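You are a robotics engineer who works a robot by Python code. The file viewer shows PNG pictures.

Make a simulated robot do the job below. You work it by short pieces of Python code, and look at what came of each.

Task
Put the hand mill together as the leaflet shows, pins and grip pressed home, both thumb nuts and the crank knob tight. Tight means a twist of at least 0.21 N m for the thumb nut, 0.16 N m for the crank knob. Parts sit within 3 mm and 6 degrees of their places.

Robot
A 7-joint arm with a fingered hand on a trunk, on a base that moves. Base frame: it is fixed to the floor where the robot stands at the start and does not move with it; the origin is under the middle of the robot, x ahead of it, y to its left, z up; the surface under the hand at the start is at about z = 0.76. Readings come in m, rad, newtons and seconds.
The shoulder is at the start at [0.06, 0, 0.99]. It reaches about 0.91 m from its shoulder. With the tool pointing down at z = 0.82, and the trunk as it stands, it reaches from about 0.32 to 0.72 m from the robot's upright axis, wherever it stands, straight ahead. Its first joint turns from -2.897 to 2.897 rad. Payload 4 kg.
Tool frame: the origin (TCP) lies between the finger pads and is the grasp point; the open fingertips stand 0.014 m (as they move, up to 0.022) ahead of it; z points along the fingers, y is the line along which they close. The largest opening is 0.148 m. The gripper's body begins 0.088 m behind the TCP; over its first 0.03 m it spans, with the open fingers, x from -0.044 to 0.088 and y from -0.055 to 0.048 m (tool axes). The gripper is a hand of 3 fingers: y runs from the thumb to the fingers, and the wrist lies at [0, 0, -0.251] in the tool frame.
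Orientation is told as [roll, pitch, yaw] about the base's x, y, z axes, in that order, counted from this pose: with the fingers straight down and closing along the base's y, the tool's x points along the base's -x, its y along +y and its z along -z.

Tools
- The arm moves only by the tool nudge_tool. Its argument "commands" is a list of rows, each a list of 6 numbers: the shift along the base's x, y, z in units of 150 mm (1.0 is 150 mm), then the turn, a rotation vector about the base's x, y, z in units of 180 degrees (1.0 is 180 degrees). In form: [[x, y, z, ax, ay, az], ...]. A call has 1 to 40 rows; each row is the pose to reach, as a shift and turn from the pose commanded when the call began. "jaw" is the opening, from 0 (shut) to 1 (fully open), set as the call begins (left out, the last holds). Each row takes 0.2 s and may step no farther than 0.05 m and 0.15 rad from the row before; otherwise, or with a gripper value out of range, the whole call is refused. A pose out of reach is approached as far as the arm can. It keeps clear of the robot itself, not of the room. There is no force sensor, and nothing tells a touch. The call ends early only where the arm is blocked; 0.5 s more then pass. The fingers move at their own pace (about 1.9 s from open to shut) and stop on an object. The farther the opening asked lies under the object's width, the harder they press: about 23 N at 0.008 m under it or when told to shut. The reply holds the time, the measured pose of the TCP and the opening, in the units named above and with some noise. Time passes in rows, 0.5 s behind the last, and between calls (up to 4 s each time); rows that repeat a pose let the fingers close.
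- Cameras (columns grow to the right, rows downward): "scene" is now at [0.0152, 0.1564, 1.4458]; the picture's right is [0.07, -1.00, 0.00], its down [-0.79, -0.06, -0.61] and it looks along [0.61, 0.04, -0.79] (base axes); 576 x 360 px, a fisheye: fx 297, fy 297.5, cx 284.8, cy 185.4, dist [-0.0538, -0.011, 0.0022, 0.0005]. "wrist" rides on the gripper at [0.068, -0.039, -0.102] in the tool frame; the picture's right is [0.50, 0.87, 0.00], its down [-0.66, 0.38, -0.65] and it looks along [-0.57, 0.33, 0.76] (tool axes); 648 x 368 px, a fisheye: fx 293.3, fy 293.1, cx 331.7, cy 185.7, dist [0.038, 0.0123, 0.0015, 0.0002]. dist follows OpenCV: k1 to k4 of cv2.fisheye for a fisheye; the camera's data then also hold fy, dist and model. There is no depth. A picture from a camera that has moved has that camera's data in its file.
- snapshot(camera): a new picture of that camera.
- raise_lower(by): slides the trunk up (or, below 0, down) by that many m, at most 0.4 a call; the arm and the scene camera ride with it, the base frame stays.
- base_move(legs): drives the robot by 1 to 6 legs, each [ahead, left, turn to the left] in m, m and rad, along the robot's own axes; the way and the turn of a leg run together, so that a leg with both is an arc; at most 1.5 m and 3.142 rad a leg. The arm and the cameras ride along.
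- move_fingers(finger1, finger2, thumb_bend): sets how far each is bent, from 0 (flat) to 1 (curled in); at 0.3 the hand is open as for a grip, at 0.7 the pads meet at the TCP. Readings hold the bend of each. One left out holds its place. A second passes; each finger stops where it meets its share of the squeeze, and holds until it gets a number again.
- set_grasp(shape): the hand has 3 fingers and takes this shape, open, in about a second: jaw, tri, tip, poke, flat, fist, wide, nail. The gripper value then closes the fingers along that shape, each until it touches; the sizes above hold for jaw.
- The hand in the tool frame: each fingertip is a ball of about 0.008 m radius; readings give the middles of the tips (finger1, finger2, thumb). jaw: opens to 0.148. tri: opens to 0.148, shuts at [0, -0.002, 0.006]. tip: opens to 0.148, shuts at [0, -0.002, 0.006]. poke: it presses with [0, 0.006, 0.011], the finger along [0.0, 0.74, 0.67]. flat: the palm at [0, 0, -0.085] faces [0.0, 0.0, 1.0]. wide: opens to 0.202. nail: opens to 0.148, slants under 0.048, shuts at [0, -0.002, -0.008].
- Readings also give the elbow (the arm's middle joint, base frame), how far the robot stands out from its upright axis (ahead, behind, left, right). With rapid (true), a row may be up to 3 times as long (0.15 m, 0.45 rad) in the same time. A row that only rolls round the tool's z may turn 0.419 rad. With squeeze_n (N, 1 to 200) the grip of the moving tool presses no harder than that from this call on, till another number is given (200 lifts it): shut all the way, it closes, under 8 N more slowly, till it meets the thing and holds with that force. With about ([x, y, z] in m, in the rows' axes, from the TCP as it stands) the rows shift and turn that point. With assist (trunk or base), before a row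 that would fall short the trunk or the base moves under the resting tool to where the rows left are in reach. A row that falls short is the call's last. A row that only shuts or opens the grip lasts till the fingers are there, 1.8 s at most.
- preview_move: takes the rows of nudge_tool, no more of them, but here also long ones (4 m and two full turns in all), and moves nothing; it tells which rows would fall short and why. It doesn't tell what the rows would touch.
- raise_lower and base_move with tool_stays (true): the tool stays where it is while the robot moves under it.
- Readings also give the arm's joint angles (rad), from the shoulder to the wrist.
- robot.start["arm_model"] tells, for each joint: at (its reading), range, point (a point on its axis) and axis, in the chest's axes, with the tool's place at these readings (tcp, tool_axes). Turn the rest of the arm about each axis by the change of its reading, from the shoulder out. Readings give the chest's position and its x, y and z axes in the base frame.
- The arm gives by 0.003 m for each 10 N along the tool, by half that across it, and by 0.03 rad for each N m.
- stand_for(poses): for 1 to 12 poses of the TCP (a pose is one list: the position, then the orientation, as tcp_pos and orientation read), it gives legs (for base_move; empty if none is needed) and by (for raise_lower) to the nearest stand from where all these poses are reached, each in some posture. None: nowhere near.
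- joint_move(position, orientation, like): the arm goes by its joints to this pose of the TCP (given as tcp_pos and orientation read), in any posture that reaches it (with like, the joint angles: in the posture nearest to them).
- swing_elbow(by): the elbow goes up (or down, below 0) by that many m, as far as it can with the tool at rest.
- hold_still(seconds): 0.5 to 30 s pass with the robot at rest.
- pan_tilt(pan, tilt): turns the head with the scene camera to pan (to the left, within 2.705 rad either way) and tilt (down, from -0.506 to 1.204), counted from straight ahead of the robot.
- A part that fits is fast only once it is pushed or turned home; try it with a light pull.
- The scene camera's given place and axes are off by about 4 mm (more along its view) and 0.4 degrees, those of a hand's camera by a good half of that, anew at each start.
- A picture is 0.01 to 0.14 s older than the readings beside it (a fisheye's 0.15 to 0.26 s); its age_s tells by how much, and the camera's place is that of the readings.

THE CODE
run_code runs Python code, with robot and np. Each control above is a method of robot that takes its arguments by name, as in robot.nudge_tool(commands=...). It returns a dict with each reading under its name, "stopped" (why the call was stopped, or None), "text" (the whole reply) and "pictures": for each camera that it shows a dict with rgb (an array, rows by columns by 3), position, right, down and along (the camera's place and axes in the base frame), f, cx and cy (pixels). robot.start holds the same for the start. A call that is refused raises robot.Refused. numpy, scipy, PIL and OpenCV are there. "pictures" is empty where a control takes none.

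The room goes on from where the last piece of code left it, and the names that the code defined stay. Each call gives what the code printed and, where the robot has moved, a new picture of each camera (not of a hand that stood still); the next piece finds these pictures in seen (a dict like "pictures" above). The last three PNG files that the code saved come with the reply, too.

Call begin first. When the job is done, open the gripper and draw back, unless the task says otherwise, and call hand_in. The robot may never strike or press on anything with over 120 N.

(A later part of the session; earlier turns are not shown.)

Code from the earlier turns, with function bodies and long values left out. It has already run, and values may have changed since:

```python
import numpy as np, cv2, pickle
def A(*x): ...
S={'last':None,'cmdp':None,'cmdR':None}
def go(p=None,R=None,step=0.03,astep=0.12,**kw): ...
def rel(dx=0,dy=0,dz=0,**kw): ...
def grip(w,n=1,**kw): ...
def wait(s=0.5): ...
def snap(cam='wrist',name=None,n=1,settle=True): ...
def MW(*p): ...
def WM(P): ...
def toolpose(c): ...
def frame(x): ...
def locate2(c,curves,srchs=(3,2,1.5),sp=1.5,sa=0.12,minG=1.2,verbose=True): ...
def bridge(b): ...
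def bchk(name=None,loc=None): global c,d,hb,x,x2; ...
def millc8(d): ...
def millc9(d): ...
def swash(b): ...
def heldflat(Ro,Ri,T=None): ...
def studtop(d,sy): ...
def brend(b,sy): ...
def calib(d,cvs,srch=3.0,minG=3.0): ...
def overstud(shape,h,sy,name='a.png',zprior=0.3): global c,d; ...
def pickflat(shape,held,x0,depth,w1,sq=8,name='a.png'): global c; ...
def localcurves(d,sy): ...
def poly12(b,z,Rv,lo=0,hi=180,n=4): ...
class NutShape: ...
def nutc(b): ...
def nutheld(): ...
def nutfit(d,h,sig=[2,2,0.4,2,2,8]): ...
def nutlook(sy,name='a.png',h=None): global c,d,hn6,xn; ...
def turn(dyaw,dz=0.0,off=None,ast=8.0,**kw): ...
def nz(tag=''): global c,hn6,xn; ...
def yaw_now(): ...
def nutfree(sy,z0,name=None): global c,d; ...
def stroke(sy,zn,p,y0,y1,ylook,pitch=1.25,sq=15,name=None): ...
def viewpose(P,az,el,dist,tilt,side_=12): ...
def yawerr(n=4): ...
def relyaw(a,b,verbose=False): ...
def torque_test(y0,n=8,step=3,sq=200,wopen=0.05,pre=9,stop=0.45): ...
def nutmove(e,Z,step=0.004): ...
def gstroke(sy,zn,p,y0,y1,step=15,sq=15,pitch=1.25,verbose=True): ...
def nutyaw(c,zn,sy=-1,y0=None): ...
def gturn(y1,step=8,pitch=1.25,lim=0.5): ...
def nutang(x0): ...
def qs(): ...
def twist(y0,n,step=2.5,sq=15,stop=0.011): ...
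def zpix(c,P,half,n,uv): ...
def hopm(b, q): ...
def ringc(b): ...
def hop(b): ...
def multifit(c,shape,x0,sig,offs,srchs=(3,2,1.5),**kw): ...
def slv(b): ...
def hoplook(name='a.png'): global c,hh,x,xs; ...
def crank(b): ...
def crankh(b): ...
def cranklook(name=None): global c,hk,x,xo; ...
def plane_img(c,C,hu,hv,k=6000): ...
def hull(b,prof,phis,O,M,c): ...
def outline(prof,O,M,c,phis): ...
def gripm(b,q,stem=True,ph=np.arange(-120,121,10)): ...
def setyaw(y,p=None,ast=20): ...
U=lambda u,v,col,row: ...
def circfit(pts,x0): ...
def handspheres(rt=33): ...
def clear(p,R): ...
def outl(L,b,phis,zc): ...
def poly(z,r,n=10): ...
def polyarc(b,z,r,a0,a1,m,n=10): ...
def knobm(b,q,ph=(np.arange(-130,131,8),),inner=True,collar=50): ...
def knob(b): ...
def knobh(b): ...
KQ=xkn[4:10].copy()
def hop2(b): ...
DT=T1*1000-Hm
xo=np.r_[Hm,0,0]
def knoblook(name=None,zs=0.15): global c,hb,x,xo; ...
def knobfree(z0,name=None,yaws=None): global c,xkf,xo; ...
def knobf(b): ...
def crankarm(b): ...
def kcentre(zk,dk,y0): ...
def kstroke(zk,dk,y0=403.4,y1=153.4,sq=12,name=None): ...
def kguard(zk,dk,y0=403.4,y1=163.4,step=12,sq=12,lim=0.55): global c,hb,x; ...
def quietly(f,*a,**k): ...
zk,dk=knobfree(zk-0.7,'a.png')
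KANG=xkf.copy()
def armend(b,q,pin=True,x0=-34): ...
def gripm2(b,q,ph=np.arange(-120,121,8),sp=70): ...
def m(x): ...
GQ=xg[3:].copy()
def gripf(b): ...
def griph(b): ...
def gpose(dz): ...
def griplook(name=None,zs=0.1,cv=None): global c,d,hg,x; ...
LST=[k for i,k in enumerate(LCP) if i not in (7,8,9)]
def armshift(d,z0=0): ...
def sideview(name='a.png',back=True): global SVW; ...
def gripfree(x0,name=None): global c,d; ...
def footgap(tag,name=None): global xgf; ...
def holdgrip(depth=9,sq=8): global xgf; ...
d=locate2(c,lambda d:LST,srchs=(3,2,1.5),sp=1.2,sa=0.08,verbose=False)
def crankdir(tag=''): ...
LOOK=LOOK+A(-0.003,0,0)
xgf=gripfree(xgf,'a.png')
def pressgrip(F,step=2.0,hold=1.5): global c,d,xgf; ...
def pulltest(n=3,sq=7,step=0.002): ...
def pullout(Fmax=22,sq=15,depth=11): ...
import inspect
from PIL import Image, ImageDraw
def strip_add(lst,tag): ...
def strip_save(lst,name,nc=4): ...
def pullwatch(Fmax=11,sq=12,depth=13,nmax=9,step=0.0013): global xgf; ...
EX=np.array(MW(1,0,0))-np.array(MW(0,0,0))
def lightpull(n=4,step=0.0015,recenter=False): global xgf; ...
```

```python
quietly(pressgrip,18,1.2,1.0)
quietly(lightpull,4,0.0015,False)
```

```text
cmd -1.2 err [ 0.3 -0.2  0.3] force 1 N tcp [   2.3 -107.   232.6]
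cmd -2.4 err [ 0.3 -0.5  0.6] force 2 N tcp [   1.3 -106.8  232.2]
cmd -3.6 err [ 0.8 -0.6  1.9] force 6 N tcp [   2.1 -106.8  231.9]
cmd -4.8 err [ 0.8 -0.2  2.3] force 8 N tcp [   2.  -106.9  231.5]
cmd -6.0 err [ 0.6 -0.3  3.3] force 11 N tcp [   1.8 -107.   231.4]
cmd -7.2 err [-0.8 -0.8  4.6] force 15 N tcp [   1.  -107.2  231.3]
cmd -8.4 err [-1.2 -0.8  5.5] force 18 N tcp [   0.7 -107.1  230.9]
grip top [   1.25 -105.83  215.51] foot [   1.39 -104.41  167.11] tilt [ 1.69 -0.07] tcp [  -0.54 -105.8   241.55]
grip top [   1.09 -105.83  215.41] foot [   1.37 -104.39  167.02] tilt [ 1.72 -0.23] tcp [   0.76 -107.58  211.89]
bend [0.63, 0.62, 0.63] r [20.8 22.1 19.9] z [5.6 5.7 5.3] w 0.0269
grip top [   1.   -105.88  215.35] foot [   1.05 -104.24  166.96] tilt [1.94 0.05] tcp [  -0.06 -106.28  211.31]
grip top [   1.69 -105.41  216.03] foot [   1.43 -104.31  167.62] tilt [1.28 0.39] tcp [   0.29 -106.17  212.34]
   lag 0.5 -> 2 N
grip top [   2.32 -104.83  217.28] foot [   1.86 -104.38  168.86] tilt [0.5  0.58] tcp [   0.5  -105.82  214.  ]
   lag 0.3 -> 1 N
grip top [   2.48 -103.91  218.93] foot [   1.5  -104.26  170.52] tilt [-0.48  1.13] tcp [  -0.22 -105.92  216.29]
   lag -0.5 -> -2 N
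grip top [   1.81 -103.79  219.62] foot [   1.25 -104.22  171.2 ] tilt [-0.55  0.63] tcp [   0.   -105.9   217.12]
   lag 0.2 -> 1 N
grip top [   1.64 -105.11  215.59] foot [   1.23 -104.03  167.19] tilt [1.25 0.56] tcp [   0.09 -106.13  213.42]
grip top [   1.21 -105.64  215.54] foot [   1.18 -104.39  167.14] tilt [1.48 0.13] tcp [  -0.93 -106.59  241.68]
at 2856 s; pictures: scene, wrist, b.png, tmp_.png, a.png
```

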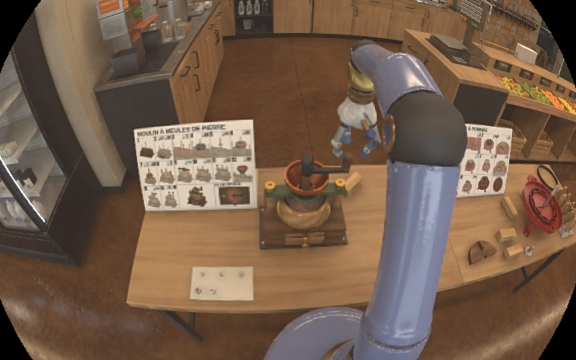

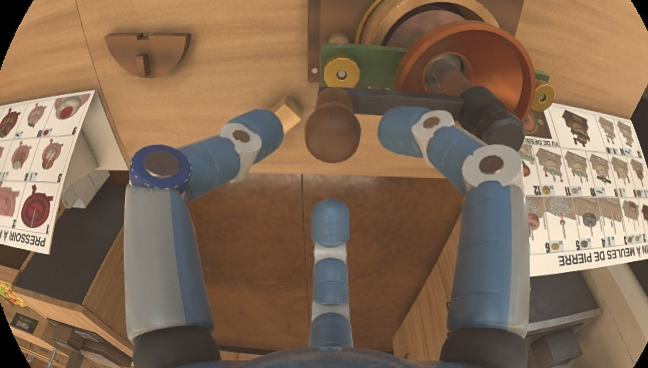

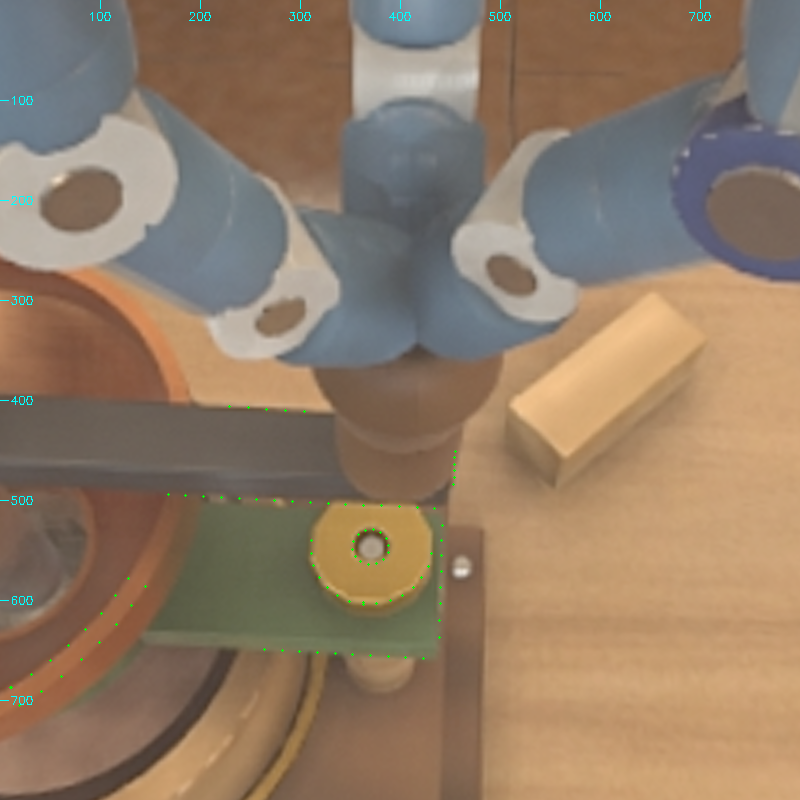

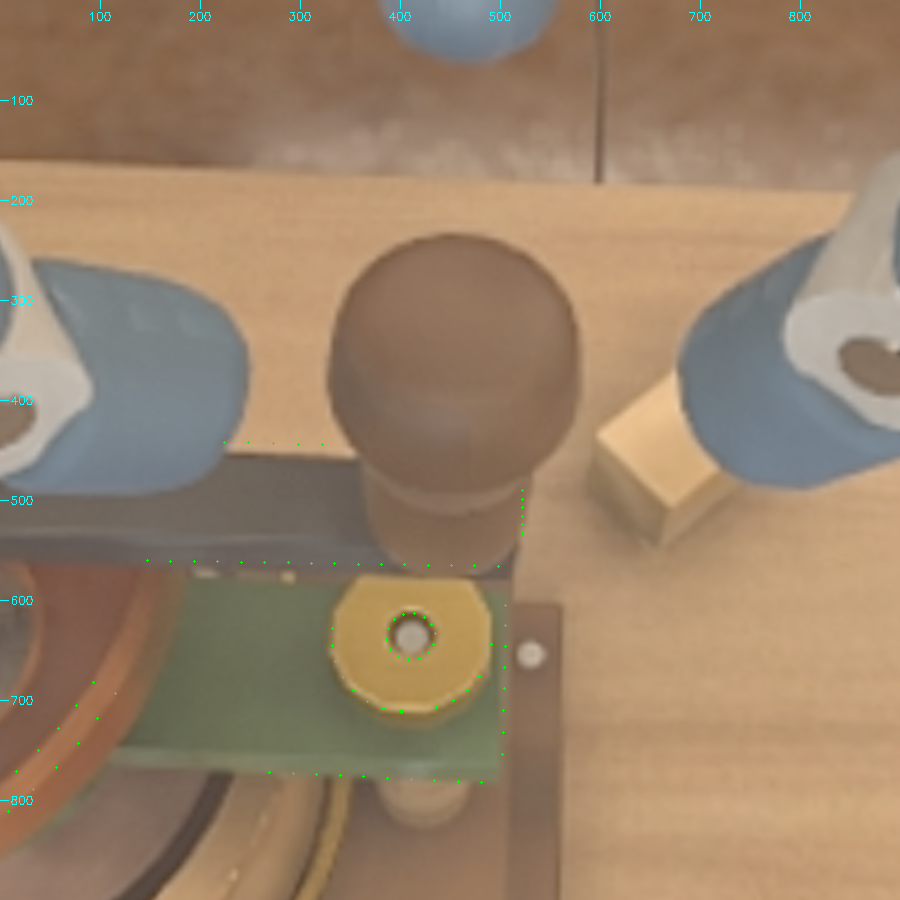

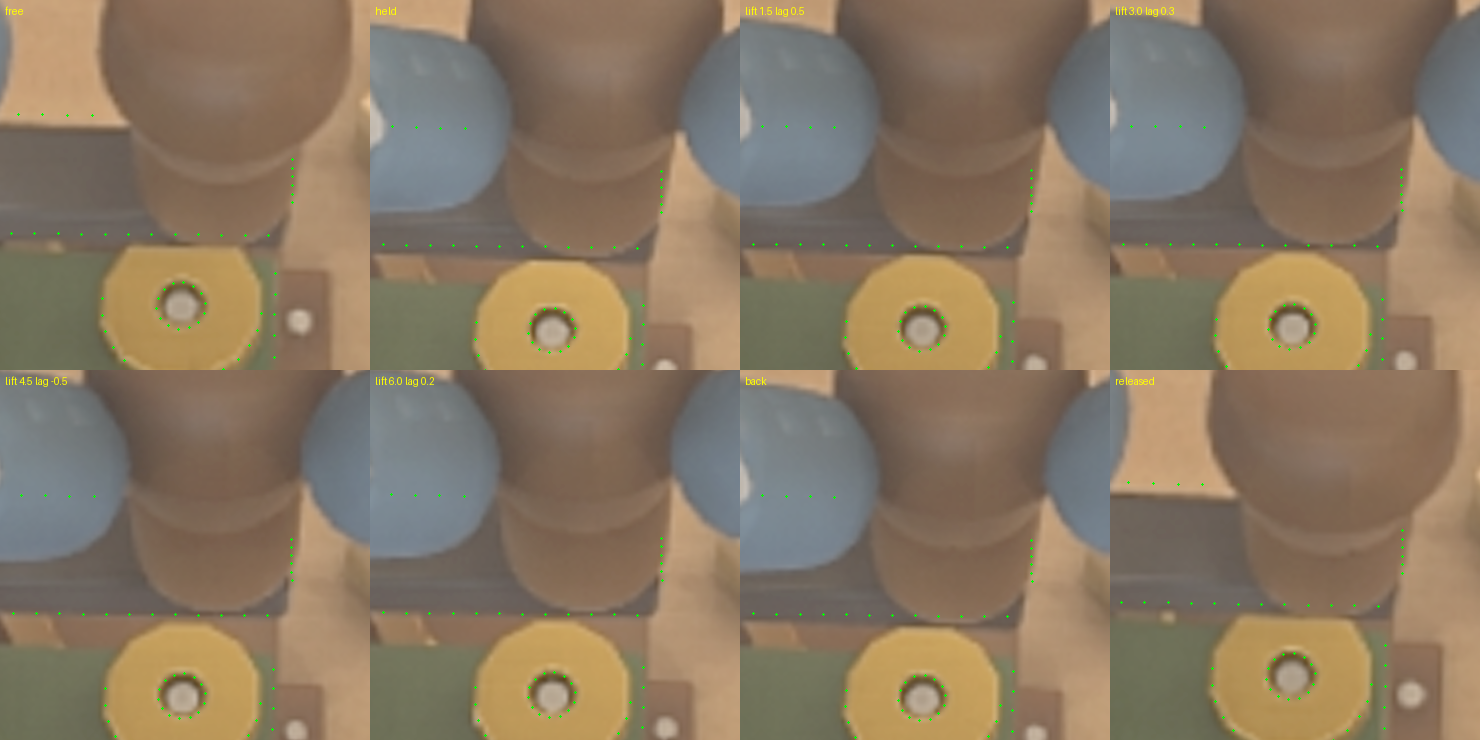

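```python
import types
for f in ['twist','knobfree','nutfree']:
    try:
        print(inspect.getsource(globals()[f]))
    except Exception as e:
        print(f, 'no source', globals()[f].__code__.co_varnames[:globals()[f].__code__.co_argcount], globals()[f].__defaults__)
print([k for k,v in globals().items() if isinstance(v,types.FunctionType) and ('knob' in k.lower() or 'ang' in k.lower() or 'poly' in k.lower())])
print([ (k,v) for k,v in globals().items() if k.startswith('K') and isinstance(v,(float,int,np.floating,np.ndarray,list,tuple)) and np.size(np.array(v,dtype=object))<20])
```

```text
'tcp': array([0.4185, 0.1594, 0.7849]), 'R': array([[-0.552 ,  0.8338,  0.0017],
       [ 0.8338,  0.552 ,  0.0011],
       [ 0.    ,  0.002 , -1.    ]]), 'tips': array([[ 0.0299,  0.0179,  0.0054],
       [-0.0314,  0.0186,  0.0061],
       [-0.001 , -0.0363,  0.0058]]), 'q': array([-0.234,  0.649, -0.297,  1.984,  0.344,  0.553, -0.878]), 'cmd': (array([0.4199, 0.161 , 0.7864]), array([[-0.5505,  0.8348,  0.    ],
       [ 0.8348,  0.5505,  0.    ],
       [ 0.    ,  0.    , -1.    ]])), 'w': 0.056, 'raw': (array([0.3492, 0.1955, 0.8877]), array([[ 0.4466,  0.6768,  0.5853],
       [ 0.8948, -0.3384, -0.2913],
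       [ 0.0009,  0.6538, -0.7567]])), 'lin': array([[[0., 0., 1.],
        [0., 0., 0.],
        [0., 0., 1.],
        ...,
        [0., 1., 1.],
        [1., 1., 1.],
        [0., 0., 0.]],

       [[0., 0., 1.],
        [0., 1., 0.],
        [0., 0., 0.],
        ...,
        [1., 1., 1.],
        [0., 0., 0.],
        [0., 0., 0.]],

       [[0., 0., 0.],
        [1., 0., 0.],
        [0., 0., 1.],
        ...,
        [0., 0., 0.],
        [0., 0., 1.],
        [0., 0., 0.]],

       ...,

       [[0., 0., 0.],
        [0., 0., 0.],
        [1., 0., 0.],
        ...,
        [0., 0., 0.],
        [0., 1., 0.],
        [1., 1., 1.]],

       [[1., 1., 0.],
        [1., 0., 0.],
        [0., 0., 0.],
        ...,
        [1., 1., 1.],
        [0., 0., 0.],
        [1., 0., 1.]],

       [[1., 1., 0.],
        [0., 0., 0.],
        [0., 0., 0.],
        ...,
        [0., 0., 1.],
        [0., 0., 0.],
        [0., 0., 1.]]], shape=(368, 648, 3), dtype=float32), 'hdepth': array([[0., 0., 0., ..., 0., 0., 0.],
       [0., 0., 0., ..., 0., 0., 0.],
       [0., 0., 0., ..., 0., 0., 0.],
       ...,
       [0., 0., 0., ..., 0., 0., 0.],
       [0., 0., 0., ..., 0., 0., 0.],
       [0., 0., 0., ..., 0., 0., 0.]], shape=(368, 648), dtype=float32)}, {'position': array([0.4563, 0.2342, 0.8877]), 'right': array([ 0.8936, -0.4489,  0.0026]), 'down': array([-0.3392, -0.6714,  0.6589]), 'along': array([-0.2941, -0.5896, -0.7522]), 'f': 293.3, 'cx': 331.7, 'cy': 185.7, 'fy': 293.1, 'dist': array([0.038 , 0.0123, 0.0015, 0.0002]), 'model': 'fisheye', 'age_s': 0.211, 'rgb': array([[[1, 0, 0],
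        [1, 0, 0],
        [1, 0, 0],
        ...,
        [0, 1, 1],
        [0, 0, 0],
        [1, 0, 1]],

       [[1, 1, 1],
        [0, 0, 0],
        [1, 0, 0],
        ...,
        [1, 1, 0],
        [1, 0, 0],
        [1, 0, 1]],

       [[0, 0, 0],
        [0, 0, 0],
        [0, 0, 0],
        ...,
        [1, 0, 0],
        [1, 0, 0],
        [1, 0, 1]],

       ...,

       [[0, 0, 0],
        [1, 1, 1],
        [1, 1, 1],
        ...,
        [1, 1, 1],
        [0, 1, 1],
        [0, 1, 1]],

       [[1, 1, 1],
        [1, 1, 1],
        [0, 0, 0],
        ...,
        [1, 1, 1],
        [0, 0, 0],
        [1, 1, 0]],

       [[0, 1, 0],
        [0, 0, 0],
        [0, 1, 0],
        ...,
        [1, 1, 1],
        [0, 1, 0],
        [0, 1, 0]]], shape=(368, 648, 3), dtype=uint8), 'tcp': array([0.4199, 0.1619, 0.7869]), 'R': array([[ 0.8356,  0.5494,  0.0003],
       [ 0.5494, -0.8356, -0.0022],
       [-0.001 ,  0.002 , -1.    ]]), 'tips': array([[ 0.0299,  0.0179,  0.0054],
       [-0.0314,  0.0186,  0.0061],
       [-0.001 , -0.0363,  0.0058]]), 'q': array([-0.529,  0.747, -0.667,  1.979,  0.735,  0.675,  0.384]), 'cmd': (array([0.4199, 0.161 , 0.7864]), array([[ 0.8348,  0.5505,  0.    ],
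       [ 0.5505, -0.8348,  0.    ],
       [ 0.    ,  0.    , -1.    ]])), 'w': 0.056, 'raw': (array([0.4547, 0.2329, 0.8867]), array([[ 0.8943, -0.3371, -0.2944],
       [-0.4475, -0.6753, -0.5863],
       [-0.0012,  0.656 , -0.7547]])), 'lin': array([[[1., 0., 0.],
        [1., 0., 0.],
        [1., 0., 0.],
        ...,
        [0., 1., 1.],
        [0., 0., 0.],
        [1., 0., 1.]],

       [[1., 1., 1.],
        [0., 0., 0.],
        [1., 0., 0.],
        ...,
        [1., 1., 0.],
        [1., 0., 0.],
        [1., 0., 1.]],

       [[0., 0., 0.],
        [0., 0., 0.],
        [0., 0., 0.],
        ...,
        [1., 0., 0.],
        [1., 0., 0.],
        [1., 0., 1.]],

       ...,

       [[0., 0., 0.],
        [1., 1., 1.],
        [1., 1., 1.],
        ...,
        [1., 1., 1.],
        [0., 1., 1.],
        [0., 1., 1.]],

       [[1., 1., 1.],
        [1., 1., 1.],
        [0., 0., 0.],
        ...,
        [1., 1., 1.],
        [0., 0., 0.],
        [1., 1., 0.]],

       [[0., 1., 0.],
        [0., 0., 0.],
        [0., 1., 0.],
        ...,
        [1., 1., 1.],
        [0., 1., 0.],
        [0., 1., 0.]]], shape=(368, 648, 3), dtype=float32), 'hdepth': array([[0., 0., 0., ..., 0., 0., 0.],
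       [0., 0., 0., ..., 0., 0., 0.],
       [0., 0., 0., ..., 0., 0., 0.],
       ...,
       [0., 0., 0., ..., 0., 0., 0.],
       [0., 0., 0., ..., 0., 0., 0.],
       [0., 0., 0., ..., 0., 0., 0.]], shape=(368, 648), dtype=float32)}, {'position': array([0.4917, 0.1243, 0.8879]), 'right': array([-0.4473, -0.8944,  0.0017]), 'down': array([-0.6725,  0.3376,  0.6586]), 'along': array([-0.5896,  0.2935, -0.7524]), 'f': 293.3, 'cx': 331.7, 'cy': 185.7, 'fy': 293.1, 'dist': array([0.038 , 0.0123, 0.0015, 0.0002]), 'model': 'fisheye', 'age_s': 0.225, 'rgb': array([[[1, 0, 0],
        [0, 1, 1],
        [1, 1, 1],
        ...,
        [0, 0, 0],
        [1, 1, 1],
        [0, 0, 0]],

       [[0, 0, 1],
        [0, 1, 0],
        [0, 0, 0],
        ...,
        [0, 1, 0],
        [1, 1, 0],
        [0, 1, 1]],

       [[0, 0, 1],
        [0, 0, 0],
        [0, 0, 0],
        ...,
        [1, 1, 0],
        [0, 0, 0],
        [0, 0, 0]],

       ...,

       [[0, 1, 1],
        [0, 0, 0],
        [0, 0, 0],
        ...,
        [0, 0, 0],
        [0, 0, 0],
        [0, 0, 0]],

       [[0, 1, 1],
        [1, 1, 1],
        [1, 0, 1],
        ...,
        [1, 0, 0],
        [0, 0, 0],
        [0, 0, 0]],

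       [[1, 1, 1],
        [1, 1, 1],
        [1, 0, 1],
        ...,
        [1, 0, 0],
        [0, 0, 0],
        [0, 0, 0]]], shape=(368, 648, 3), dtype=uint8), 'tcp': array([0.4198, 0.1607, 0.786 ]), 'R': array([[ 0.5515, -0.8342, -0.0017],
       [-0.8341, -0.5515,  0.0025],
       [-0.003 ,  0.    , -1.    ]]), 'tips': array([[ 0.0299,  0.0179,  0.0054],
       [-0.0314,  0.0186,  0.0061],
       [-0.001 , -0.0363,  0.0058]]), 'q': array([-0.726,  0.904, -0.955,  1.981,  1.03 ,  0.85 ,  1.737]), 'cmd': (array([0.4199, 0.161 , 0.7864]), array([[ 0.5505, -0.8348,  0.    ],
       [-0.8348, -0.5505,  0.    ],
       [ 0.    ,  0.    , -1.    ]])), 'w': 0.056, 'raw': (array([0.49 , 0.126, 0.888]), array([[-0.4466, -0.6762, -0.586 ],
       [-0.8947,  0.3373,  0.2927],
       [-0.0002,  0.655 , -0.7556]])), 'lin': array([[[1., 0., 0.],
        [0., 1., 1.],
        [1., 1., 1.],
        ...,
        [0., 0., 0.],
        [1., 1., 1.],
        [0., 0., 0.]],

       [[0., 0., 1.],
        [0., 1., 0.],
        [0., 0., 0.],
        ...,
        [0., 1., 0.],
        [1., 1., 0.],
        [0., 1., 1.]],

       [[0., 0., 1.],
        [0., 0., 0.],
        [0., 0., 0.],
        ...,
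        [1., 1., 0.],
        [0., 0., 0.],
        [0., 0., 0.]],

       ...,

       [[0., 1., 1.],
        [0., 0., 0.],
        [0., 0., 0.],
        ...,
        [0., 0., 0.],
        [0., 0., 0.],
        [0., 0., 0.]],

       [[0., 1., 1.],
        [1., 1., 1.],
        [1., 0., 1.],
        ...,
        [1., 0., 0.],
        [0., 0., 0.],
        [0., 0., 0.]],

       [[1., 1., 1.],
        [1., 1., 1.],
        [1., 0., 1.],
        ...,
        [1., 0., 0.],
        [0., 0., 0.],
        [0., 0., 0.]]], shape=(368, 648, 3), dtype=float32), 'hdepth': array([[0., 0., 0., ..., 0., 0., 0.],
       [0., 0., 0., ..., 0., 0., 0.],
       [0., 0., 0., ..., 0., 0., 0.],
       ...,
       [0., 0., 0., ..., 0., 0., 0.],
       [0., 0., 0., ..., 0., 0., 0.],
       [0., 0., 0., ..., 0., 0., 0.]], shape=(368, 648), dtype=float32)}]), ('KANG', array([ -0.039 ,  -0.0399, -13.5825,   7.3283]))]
at 2856 s; pictures: none, as the robot has not moved
```

```python
import linecache
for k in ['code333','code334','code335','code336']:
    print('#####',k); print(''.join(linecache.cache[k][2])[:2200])
print(S['cmdp'], WM(S['cmdp']), S['last']['grip_width'])
```

```text
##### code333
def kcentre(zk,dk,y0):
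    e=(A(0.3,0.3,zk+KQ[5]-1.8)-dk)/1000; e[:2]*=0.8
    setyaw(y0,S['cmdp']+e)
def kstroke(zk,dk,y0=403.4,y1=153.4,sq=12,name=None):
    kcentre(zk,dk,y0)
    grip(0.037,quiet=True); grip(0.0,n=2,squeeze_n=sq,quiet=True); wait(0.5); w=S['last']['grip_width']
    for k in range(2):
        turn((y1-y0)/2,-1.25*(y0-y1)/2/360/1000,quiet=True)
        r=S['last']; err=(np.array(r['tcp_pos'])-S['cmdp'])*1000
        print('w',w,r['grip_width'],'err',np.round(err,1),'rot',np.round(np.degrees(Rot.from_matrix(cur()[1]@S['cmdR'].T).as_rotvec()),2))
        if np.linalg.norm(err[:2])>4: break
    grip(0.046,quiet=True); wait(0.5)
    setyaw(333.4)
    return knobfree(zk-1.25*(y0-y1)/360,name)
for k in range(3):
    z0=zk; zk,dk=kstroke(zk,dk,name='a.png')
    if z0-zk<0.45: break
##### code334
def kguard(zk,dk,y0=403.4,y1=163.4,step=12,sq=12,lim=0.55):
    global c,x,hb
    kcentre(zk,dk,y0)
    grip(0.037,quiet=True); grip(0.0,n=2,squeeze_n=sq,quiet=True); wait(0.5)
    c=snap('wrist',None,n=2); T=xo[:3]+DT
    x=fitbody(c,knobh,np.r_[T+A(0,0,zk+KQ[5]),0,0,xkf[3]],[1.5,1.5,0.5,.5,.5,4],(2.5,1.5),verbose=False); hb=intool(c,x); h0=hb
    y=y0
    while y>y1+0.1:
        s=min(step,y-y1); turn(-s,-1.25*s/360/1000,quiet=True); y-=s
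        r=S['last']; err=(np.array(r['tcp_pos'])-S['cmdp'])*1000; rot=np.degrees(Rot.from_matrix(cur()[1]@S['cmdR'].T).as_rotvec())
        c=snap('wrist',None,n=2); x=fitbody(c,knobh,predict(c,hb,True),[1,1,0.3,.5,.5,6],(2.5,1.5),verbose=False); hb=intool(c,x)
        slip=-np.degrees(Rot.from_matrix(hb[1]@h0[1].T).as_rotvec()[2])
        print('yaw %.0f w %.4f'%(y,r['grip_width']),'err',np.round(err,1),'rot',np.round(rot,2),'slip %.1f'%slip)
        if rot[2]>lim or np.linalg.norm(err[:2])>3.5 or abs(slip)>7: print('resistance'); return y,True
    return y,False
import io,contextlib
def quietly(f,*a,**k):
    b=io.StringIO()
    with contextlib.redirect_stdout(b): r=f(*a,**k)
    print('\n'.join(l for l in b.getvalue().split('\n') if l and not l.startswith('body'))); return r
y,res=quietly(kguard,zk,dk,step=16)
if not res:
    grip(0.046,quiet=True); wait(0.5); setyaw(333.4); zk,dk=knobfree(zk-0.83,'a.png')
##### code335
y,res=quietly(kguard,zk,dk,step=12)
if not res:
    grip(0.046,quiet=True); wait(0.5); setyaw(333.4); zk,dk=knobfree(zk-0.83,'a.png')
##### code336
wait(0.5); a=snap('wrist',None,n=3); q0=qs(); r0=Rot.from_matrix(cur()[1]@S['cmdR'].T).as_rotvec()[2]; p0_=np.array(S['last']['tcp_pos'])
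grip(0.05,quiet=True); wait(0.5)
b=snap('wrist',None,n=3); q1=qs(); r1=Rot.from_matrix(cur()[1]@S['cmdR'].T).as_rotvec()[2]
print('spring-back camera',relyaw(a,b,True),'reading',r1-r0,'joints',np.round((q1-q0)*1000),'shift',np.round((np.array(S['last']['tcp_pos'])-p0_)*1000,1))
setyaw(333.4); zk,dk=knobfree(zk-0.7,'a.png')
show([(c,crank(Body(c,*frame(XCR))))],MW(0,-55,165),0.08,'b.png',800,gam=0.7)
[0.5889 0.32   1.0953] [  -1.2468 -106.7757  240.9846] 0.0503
at 2856 s; pictures: none, as the robot has not moved
```

```python
T=xo[:3]+DT; print('tip',WM(T/1000),'zk',zk,'KQ5',KQ[5])
PK=(T+A(0.3,0.3,KANG[2]+KQ[5]-1.8))/1000; print(WM(PK))
rel(0,0,0.02,step=0.01,quiet=True)
go(np.r_[PK[:2],S['cmdp'][2]],step=0.02,quiet=True); setyaw(333.4)
go(PK+A(0,0,0.025),step=0.01,quiet=True)
c=snap('wrist',None,n=3); d=locate2(c,lambda d:LST,srchs=(3,2,1.5),sp=1.2,sa=0.08,verbose=False)
print('tcp by camera',WM(toolpose(d)[0]),'by reading',WM(np.array(S['last']['tcp_pos'])))
```

```text
tip [  0.3835   0.6275 191.6058] zk -13.582493279692258 KQ5 27.62631931505156
[  0.7008   0.9092 203.8496]
tcp by camera [  0.8681   0.3771 226.702 ] by reading [  0.8266   0.592  228.82  ]
at 2861 s; pictures: scene, wrist
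```

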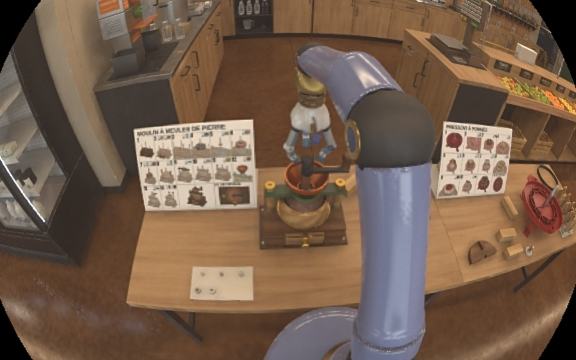

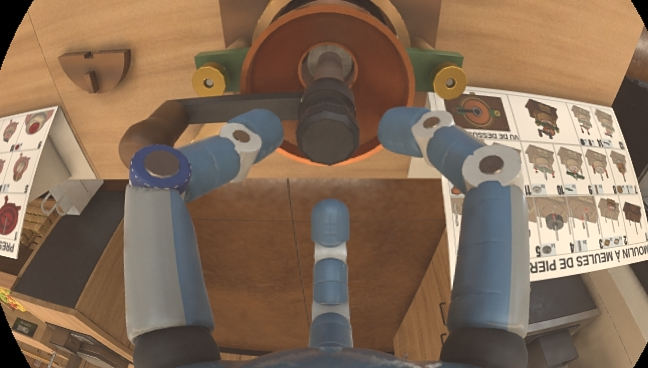

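```python
go(PK,step=0.006,quiet=True)
zk,dk=knobfree(KANG[2],'a.png'); print('before',KANG)
```

```text
body [ 582.9   426.07 1003.65    0.01   -0.02]
free knob [ -0.02  -0.04 -13.41] angle 7.3 score 36 tcp from tip [ 0.62  1.74 11.02]
before [ -0.039   -0.0399 -13.5825   7.3283]
at 2863 s; pictures: scene, wrist, a.png
```

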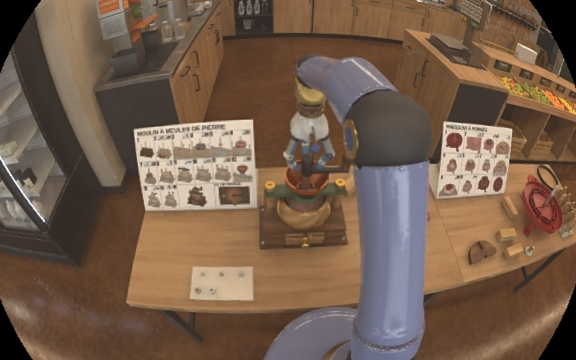

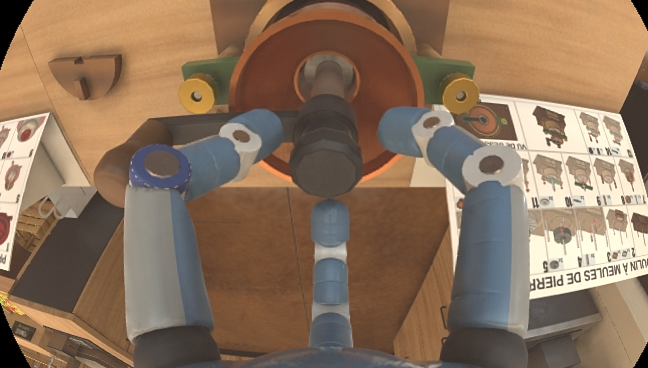

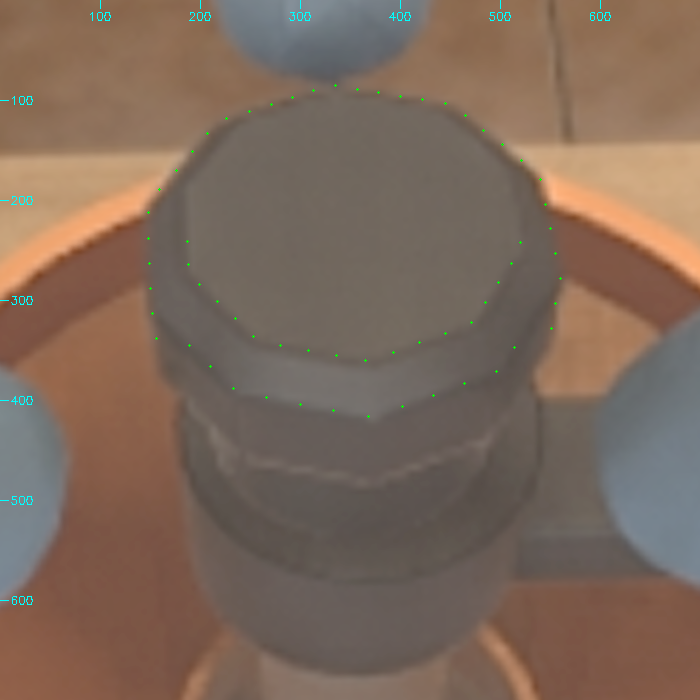

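```python
kcentre(zk,dk,333.4)
quietly(twist,333.4,6,2.0,12,0.008)
setyaw(333.4); zk,dk=knobfree(KANG[2],'a.png')
```

```text
free again [ 6.  4.  9. -3. -7.  2.  7.]
gripped    [ 6.  4.  9. -1. -7.  0.  5.] 0.0335
turn  2.0 [ 5.  2. 11. -3. -7.  2.  1.] pos err [-0.   0.8 -0.7] tips [ 20  11 -18  12   0 -24]
turn  4.0 [ 3.  4. 11. -3. -7.  2.  2.] pos err [ 0.1  0.6 -1. ] tips [ 21  10 -18  12   0 -24]
turn  6.0 [ 13.   0.  14.   0.   0.   0. -11.] pos err [ 0.2  0.2 -1. ] tips [ 21  10 -17  12   0 -24]
293 0.14120312187267814 [-0.01  0.19  0.08  0.69  0.48 -5.33]
spring-back joints [ 0.  0. -1.  0.  0.  0.  5.] camera -0.005328460893753652
body [ 583.29  425.44 1002.79    0.01   -0.02]
free knob [ -0.04  -0.03 -13.62] angle 7.3 score 34 tcp from tip [ 0.83 -0.89 13.04]
at 2879 s; pictures: scene, wrist, a.png
```

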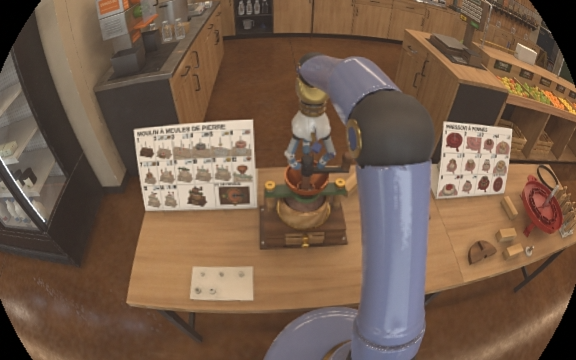

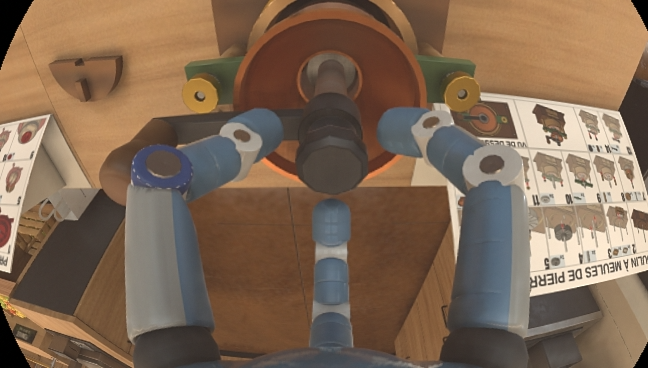

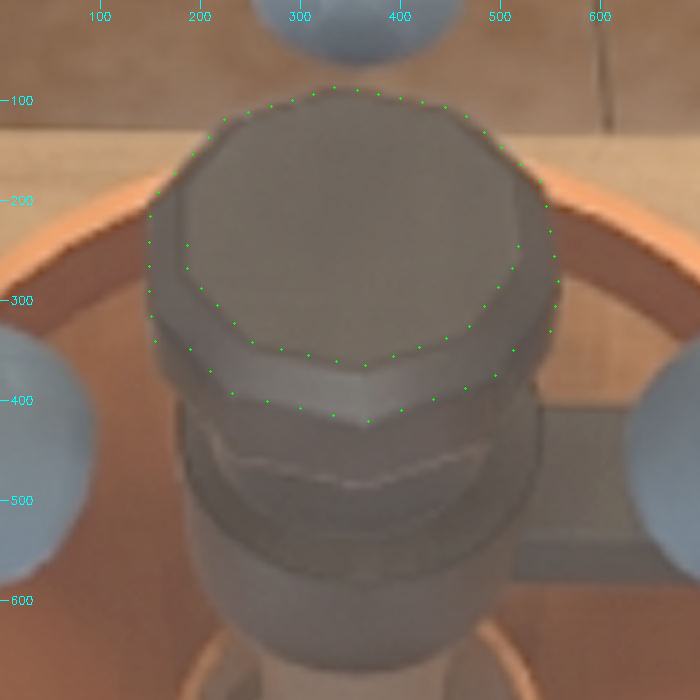

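```python
rel(0,0,0.03,step=0.008,quiet=True); rel(0,0,0.025,step=0.012,quiet=True)
go(np.r_[LOOK[:2],S['cmdp'][2]],step=0.02,quiet=True); setyaw(335.5)
go(LOOK,step=0.008,quiet=True); wait(0.5)
xgf=quietly(gripfree,xgf)
quietly(pressgrip,35,1.6,1.5)
xgf=quietly(gripfree,xgf,'a.png')
```

```text
grip top [   0.85 -105.6   215.75] foot [   1.15 -104.27  167.35] tilt [ 1.59 -0.26] tcp [  -0.6  -105.7   241.76]
cmd -1.6 err [-0.3  1.2  1.3] force 4 N tcp [  -0.9 -106.6  232.5]
cmd -3.2 err [-0.6  0.7  2.6] force 9 N tcp [  -1.  -107.1  232.4]
cmd -4.8 err [-0.6 -0.8  2.8] force 9 N tcp [  -1.1 -107.2  231.6]
cmd -6.4 err [-0.7 -1.   3.9] force 13 N tcp [  -1.2 -107.5  231. ]
cmd -8.0 err [-0.4 -0.7  4.4] force 15 N tcp [  -1.3 -107.6  230.5]
cmd -9.6 err [-1.2 -1.4  7. ] force 23 N tcp [  -1.3 -107.7  230.1]
cmd -11.2 err [-1.1 -1.3  8.5] force 28 N tcp [  -0.9 -107.6  230. ]
cmd -12.8 err [-1.2 -1.6  9.8] force 33 N tcp [  -1.2 -107.6  229.7]
cmd -14.4 err [-1.  -0.4 10.6] force 35 N tcp [  -1.3 -107.5  229.3]
grip top [  -0.32 -105.95  215.48] foot [  -0.12 -104.43  167.09] tilt [ 1.81 -0.14] tcp [  -0.68 -107.09  242.06]
at 2906 s; pictures: scene, wrist, b.png, a.png
```

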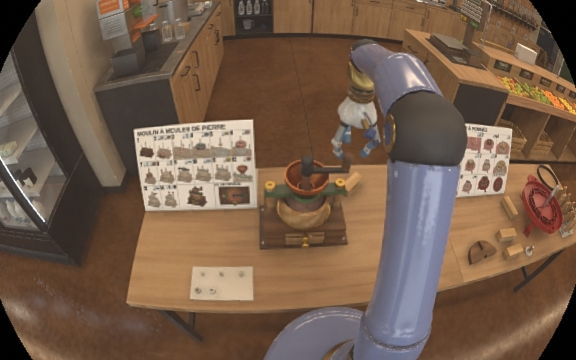

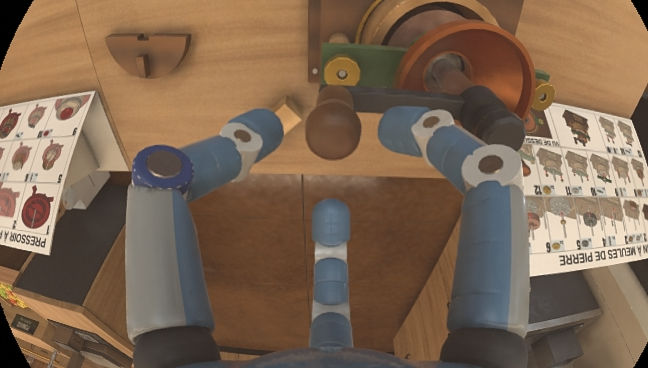

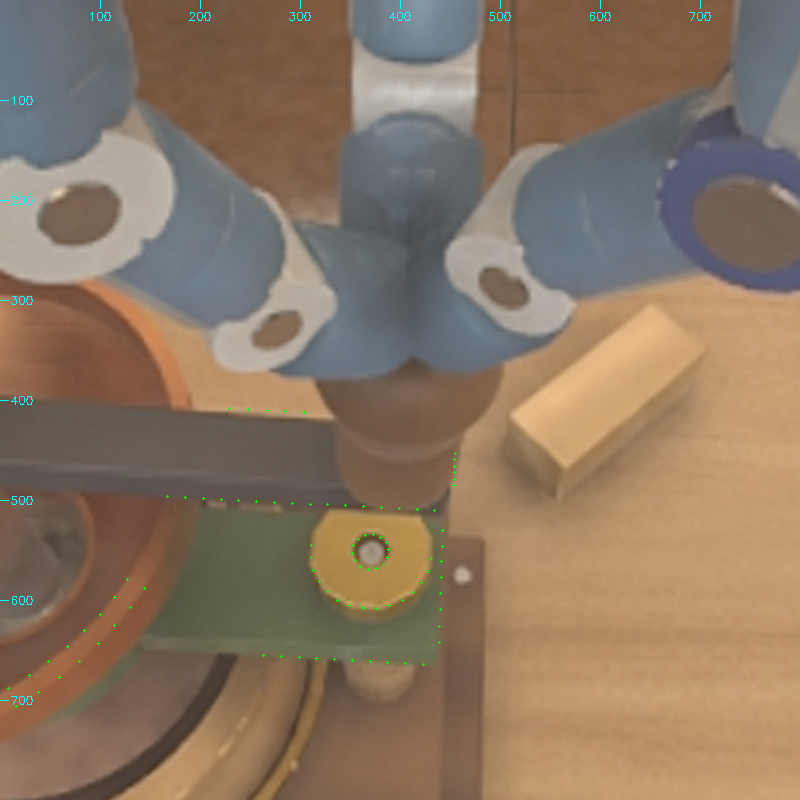

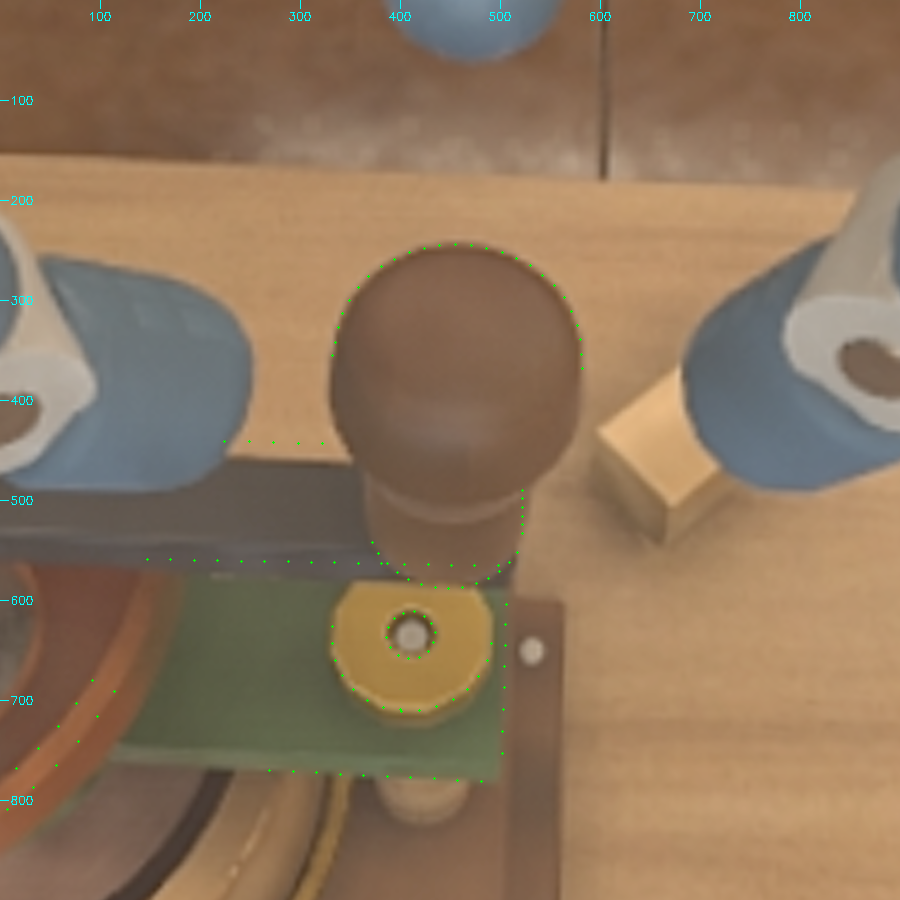

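```python
quietly(lightpull,4,0.0015,False)
```

```text
grip top [  -0.24 -105.96  215.36] foot [  -0.06 -104.42  166.97] tilt [ 1.83 -0.11] tcp [  -0.67 -107.08  242.03]
grip top [  -0.07 -105.99  215.31] foot [  -0.09 -104.35  166.92] tilt [1.94 0.14] tcp [  -1.97 -106.82  211.31]
bend [0.63, 0.63, 0.64] r [22.  22.  20.9] z [6.3 5.  5.5] w 0.026
grip top [   0.37 -105.93  214.9 ] foot [   0.29 -104.31  166.51] tilt [1.91 0.2 ] tcp [  -0.26 -106.65  211.03]
grip top [   1.8  -105.38  215.85] foot [   1.07 -104.33  167.44] tilt [1.19 0.93] tcp [   0.73 -106.2   212.24]
   lag 0.3 -> 1 N
grip top [   1.74 -104.84  217.02] foot [   1.03 -104.39  168.61] tilt [0.48 0.87] tcp [   0.08 -106.38  214.11]
   lag -0.1 -> -0 N
grip top [   1.65 -104.39  217.89] foot [   1.25 -104.26  169.47] tilt [0.13 0.49] tcp [   0.27 -106.36  215.12]
   lag 0.4 -> 1 N
grip top [   2.09 -103.84  219.18] foot [   1.62 -104.17  170.76] tilt [-0.43  0.54] tcp [   0.49 -105.92  217.02]
   lag 0.0 -> 0 N
grip top [   1.33 -105.43  215.32] foot [   0.89 -104.05  166.92] tilt [1.61 0.62] tcp [   0.17 -106.47  212.58]
grip top [   1.16 -105.89  215.33] foot [   0.92 -104.46  166.93] tilt [1.67 0.38] tcp [  -0.85 -107.27  241.17]
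at 2924 s; pictures: scene, wrist, tmp_.png, a.png
```

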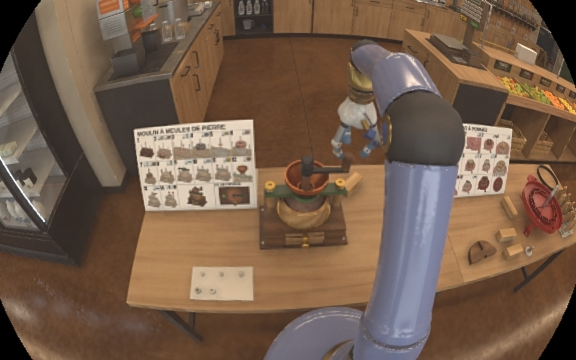

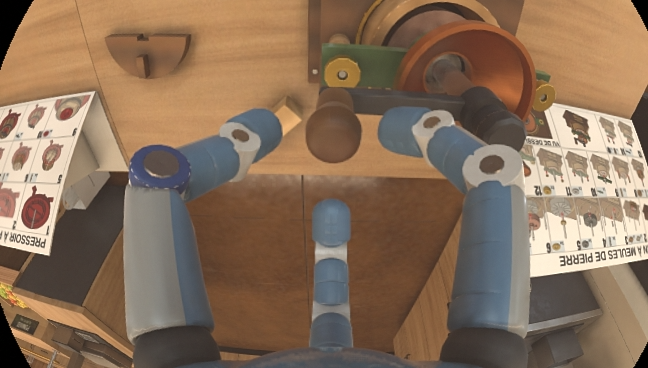

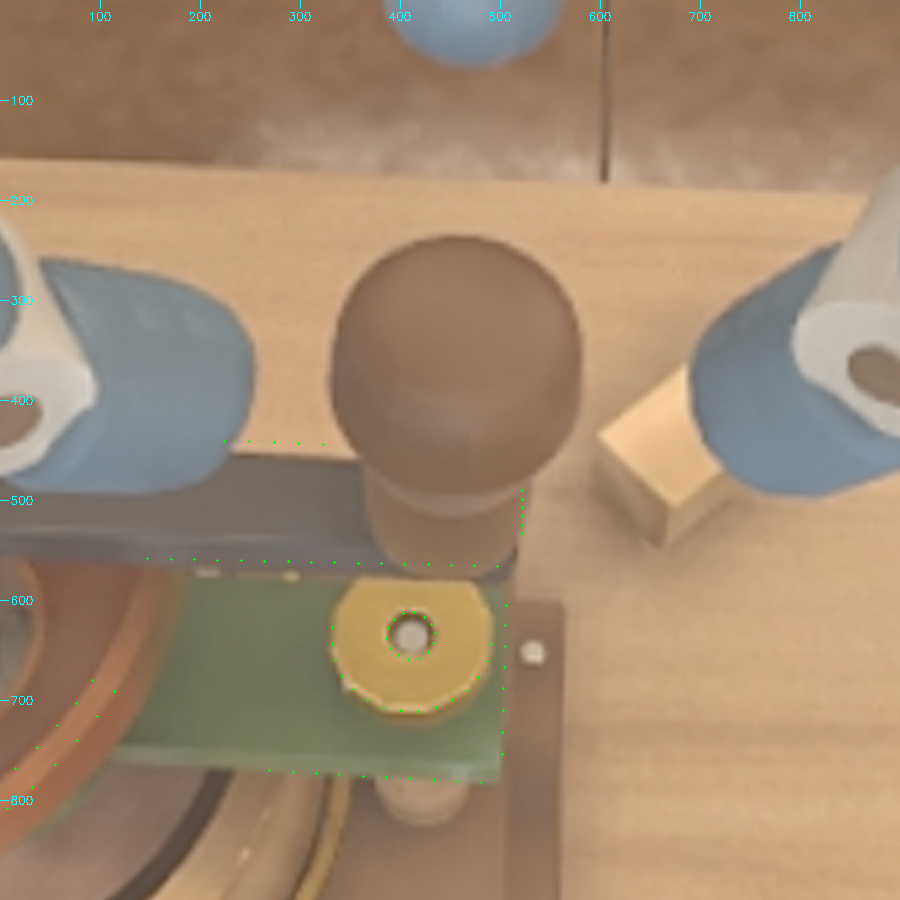

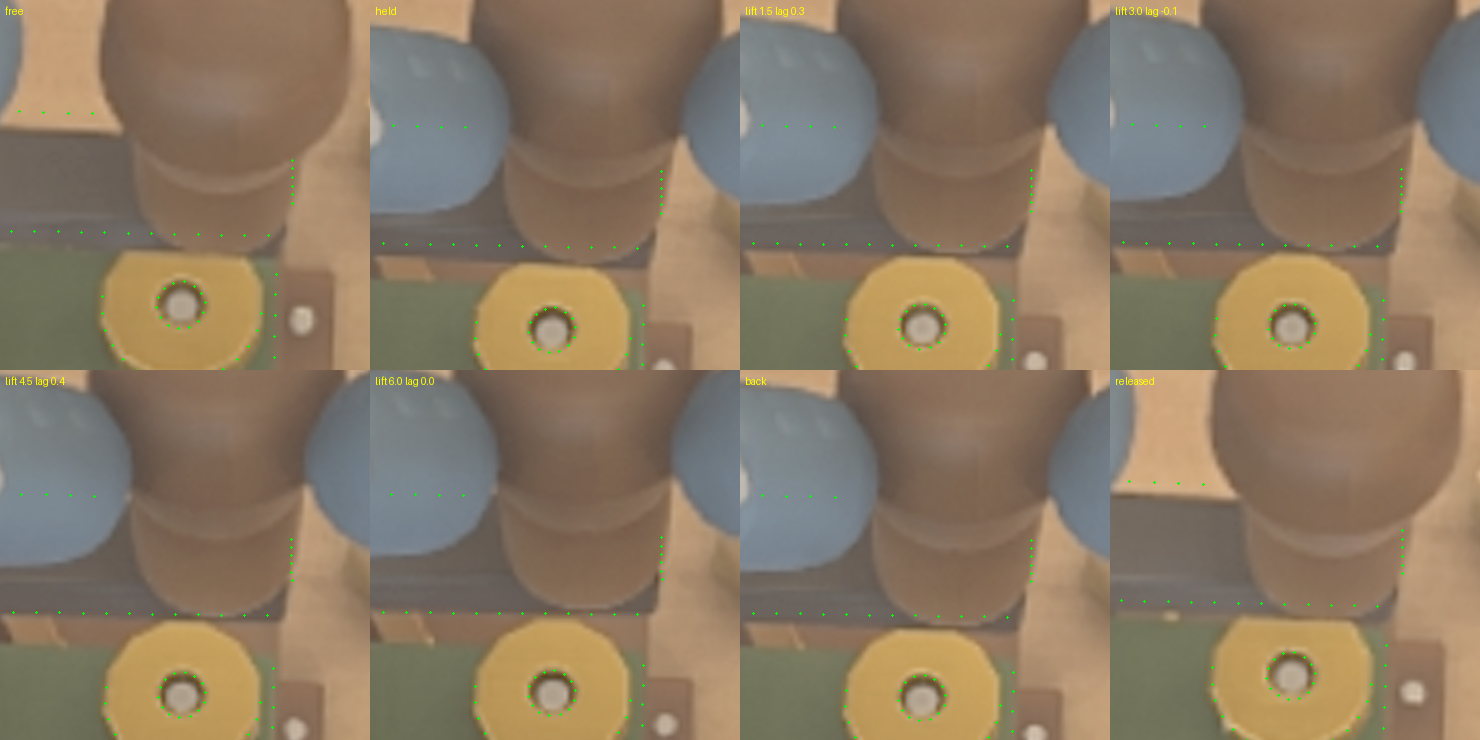

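```python
rel(0,0,0.055,step=0.015,quiet=True)
go(A(0.44,0.36,1.15),step=0.03,quiet=True); grip(0.09,quiet=True); wait(0.5)
print(S['last']['tcp_pos'],S['last']['grip_width'])
cs=snap('scene',None,n=6)
im=Image.fromarray(np.clip(cs['rgb'],0,255).astype(np.uint8)); im.crop((120,100,400,310)).resize((1400,1050),Image.LANCZOS).save('a.png')
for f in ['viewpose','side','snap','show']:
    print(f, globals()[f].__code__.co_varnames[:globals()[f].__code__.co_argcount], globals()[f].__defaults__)
```

```text
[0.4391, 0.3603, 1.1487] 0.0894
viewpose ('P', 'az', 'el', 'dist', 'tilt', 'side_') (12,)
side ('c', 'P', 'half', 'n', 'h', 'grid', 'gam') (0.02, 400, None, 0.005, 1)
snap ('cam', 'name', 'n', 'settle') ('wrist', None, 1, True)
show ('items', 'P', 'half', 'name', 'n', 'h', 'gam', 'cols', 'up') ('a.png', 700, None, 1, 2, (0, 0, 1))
at 2929 s; pictures: scene, wrist, a.png
```

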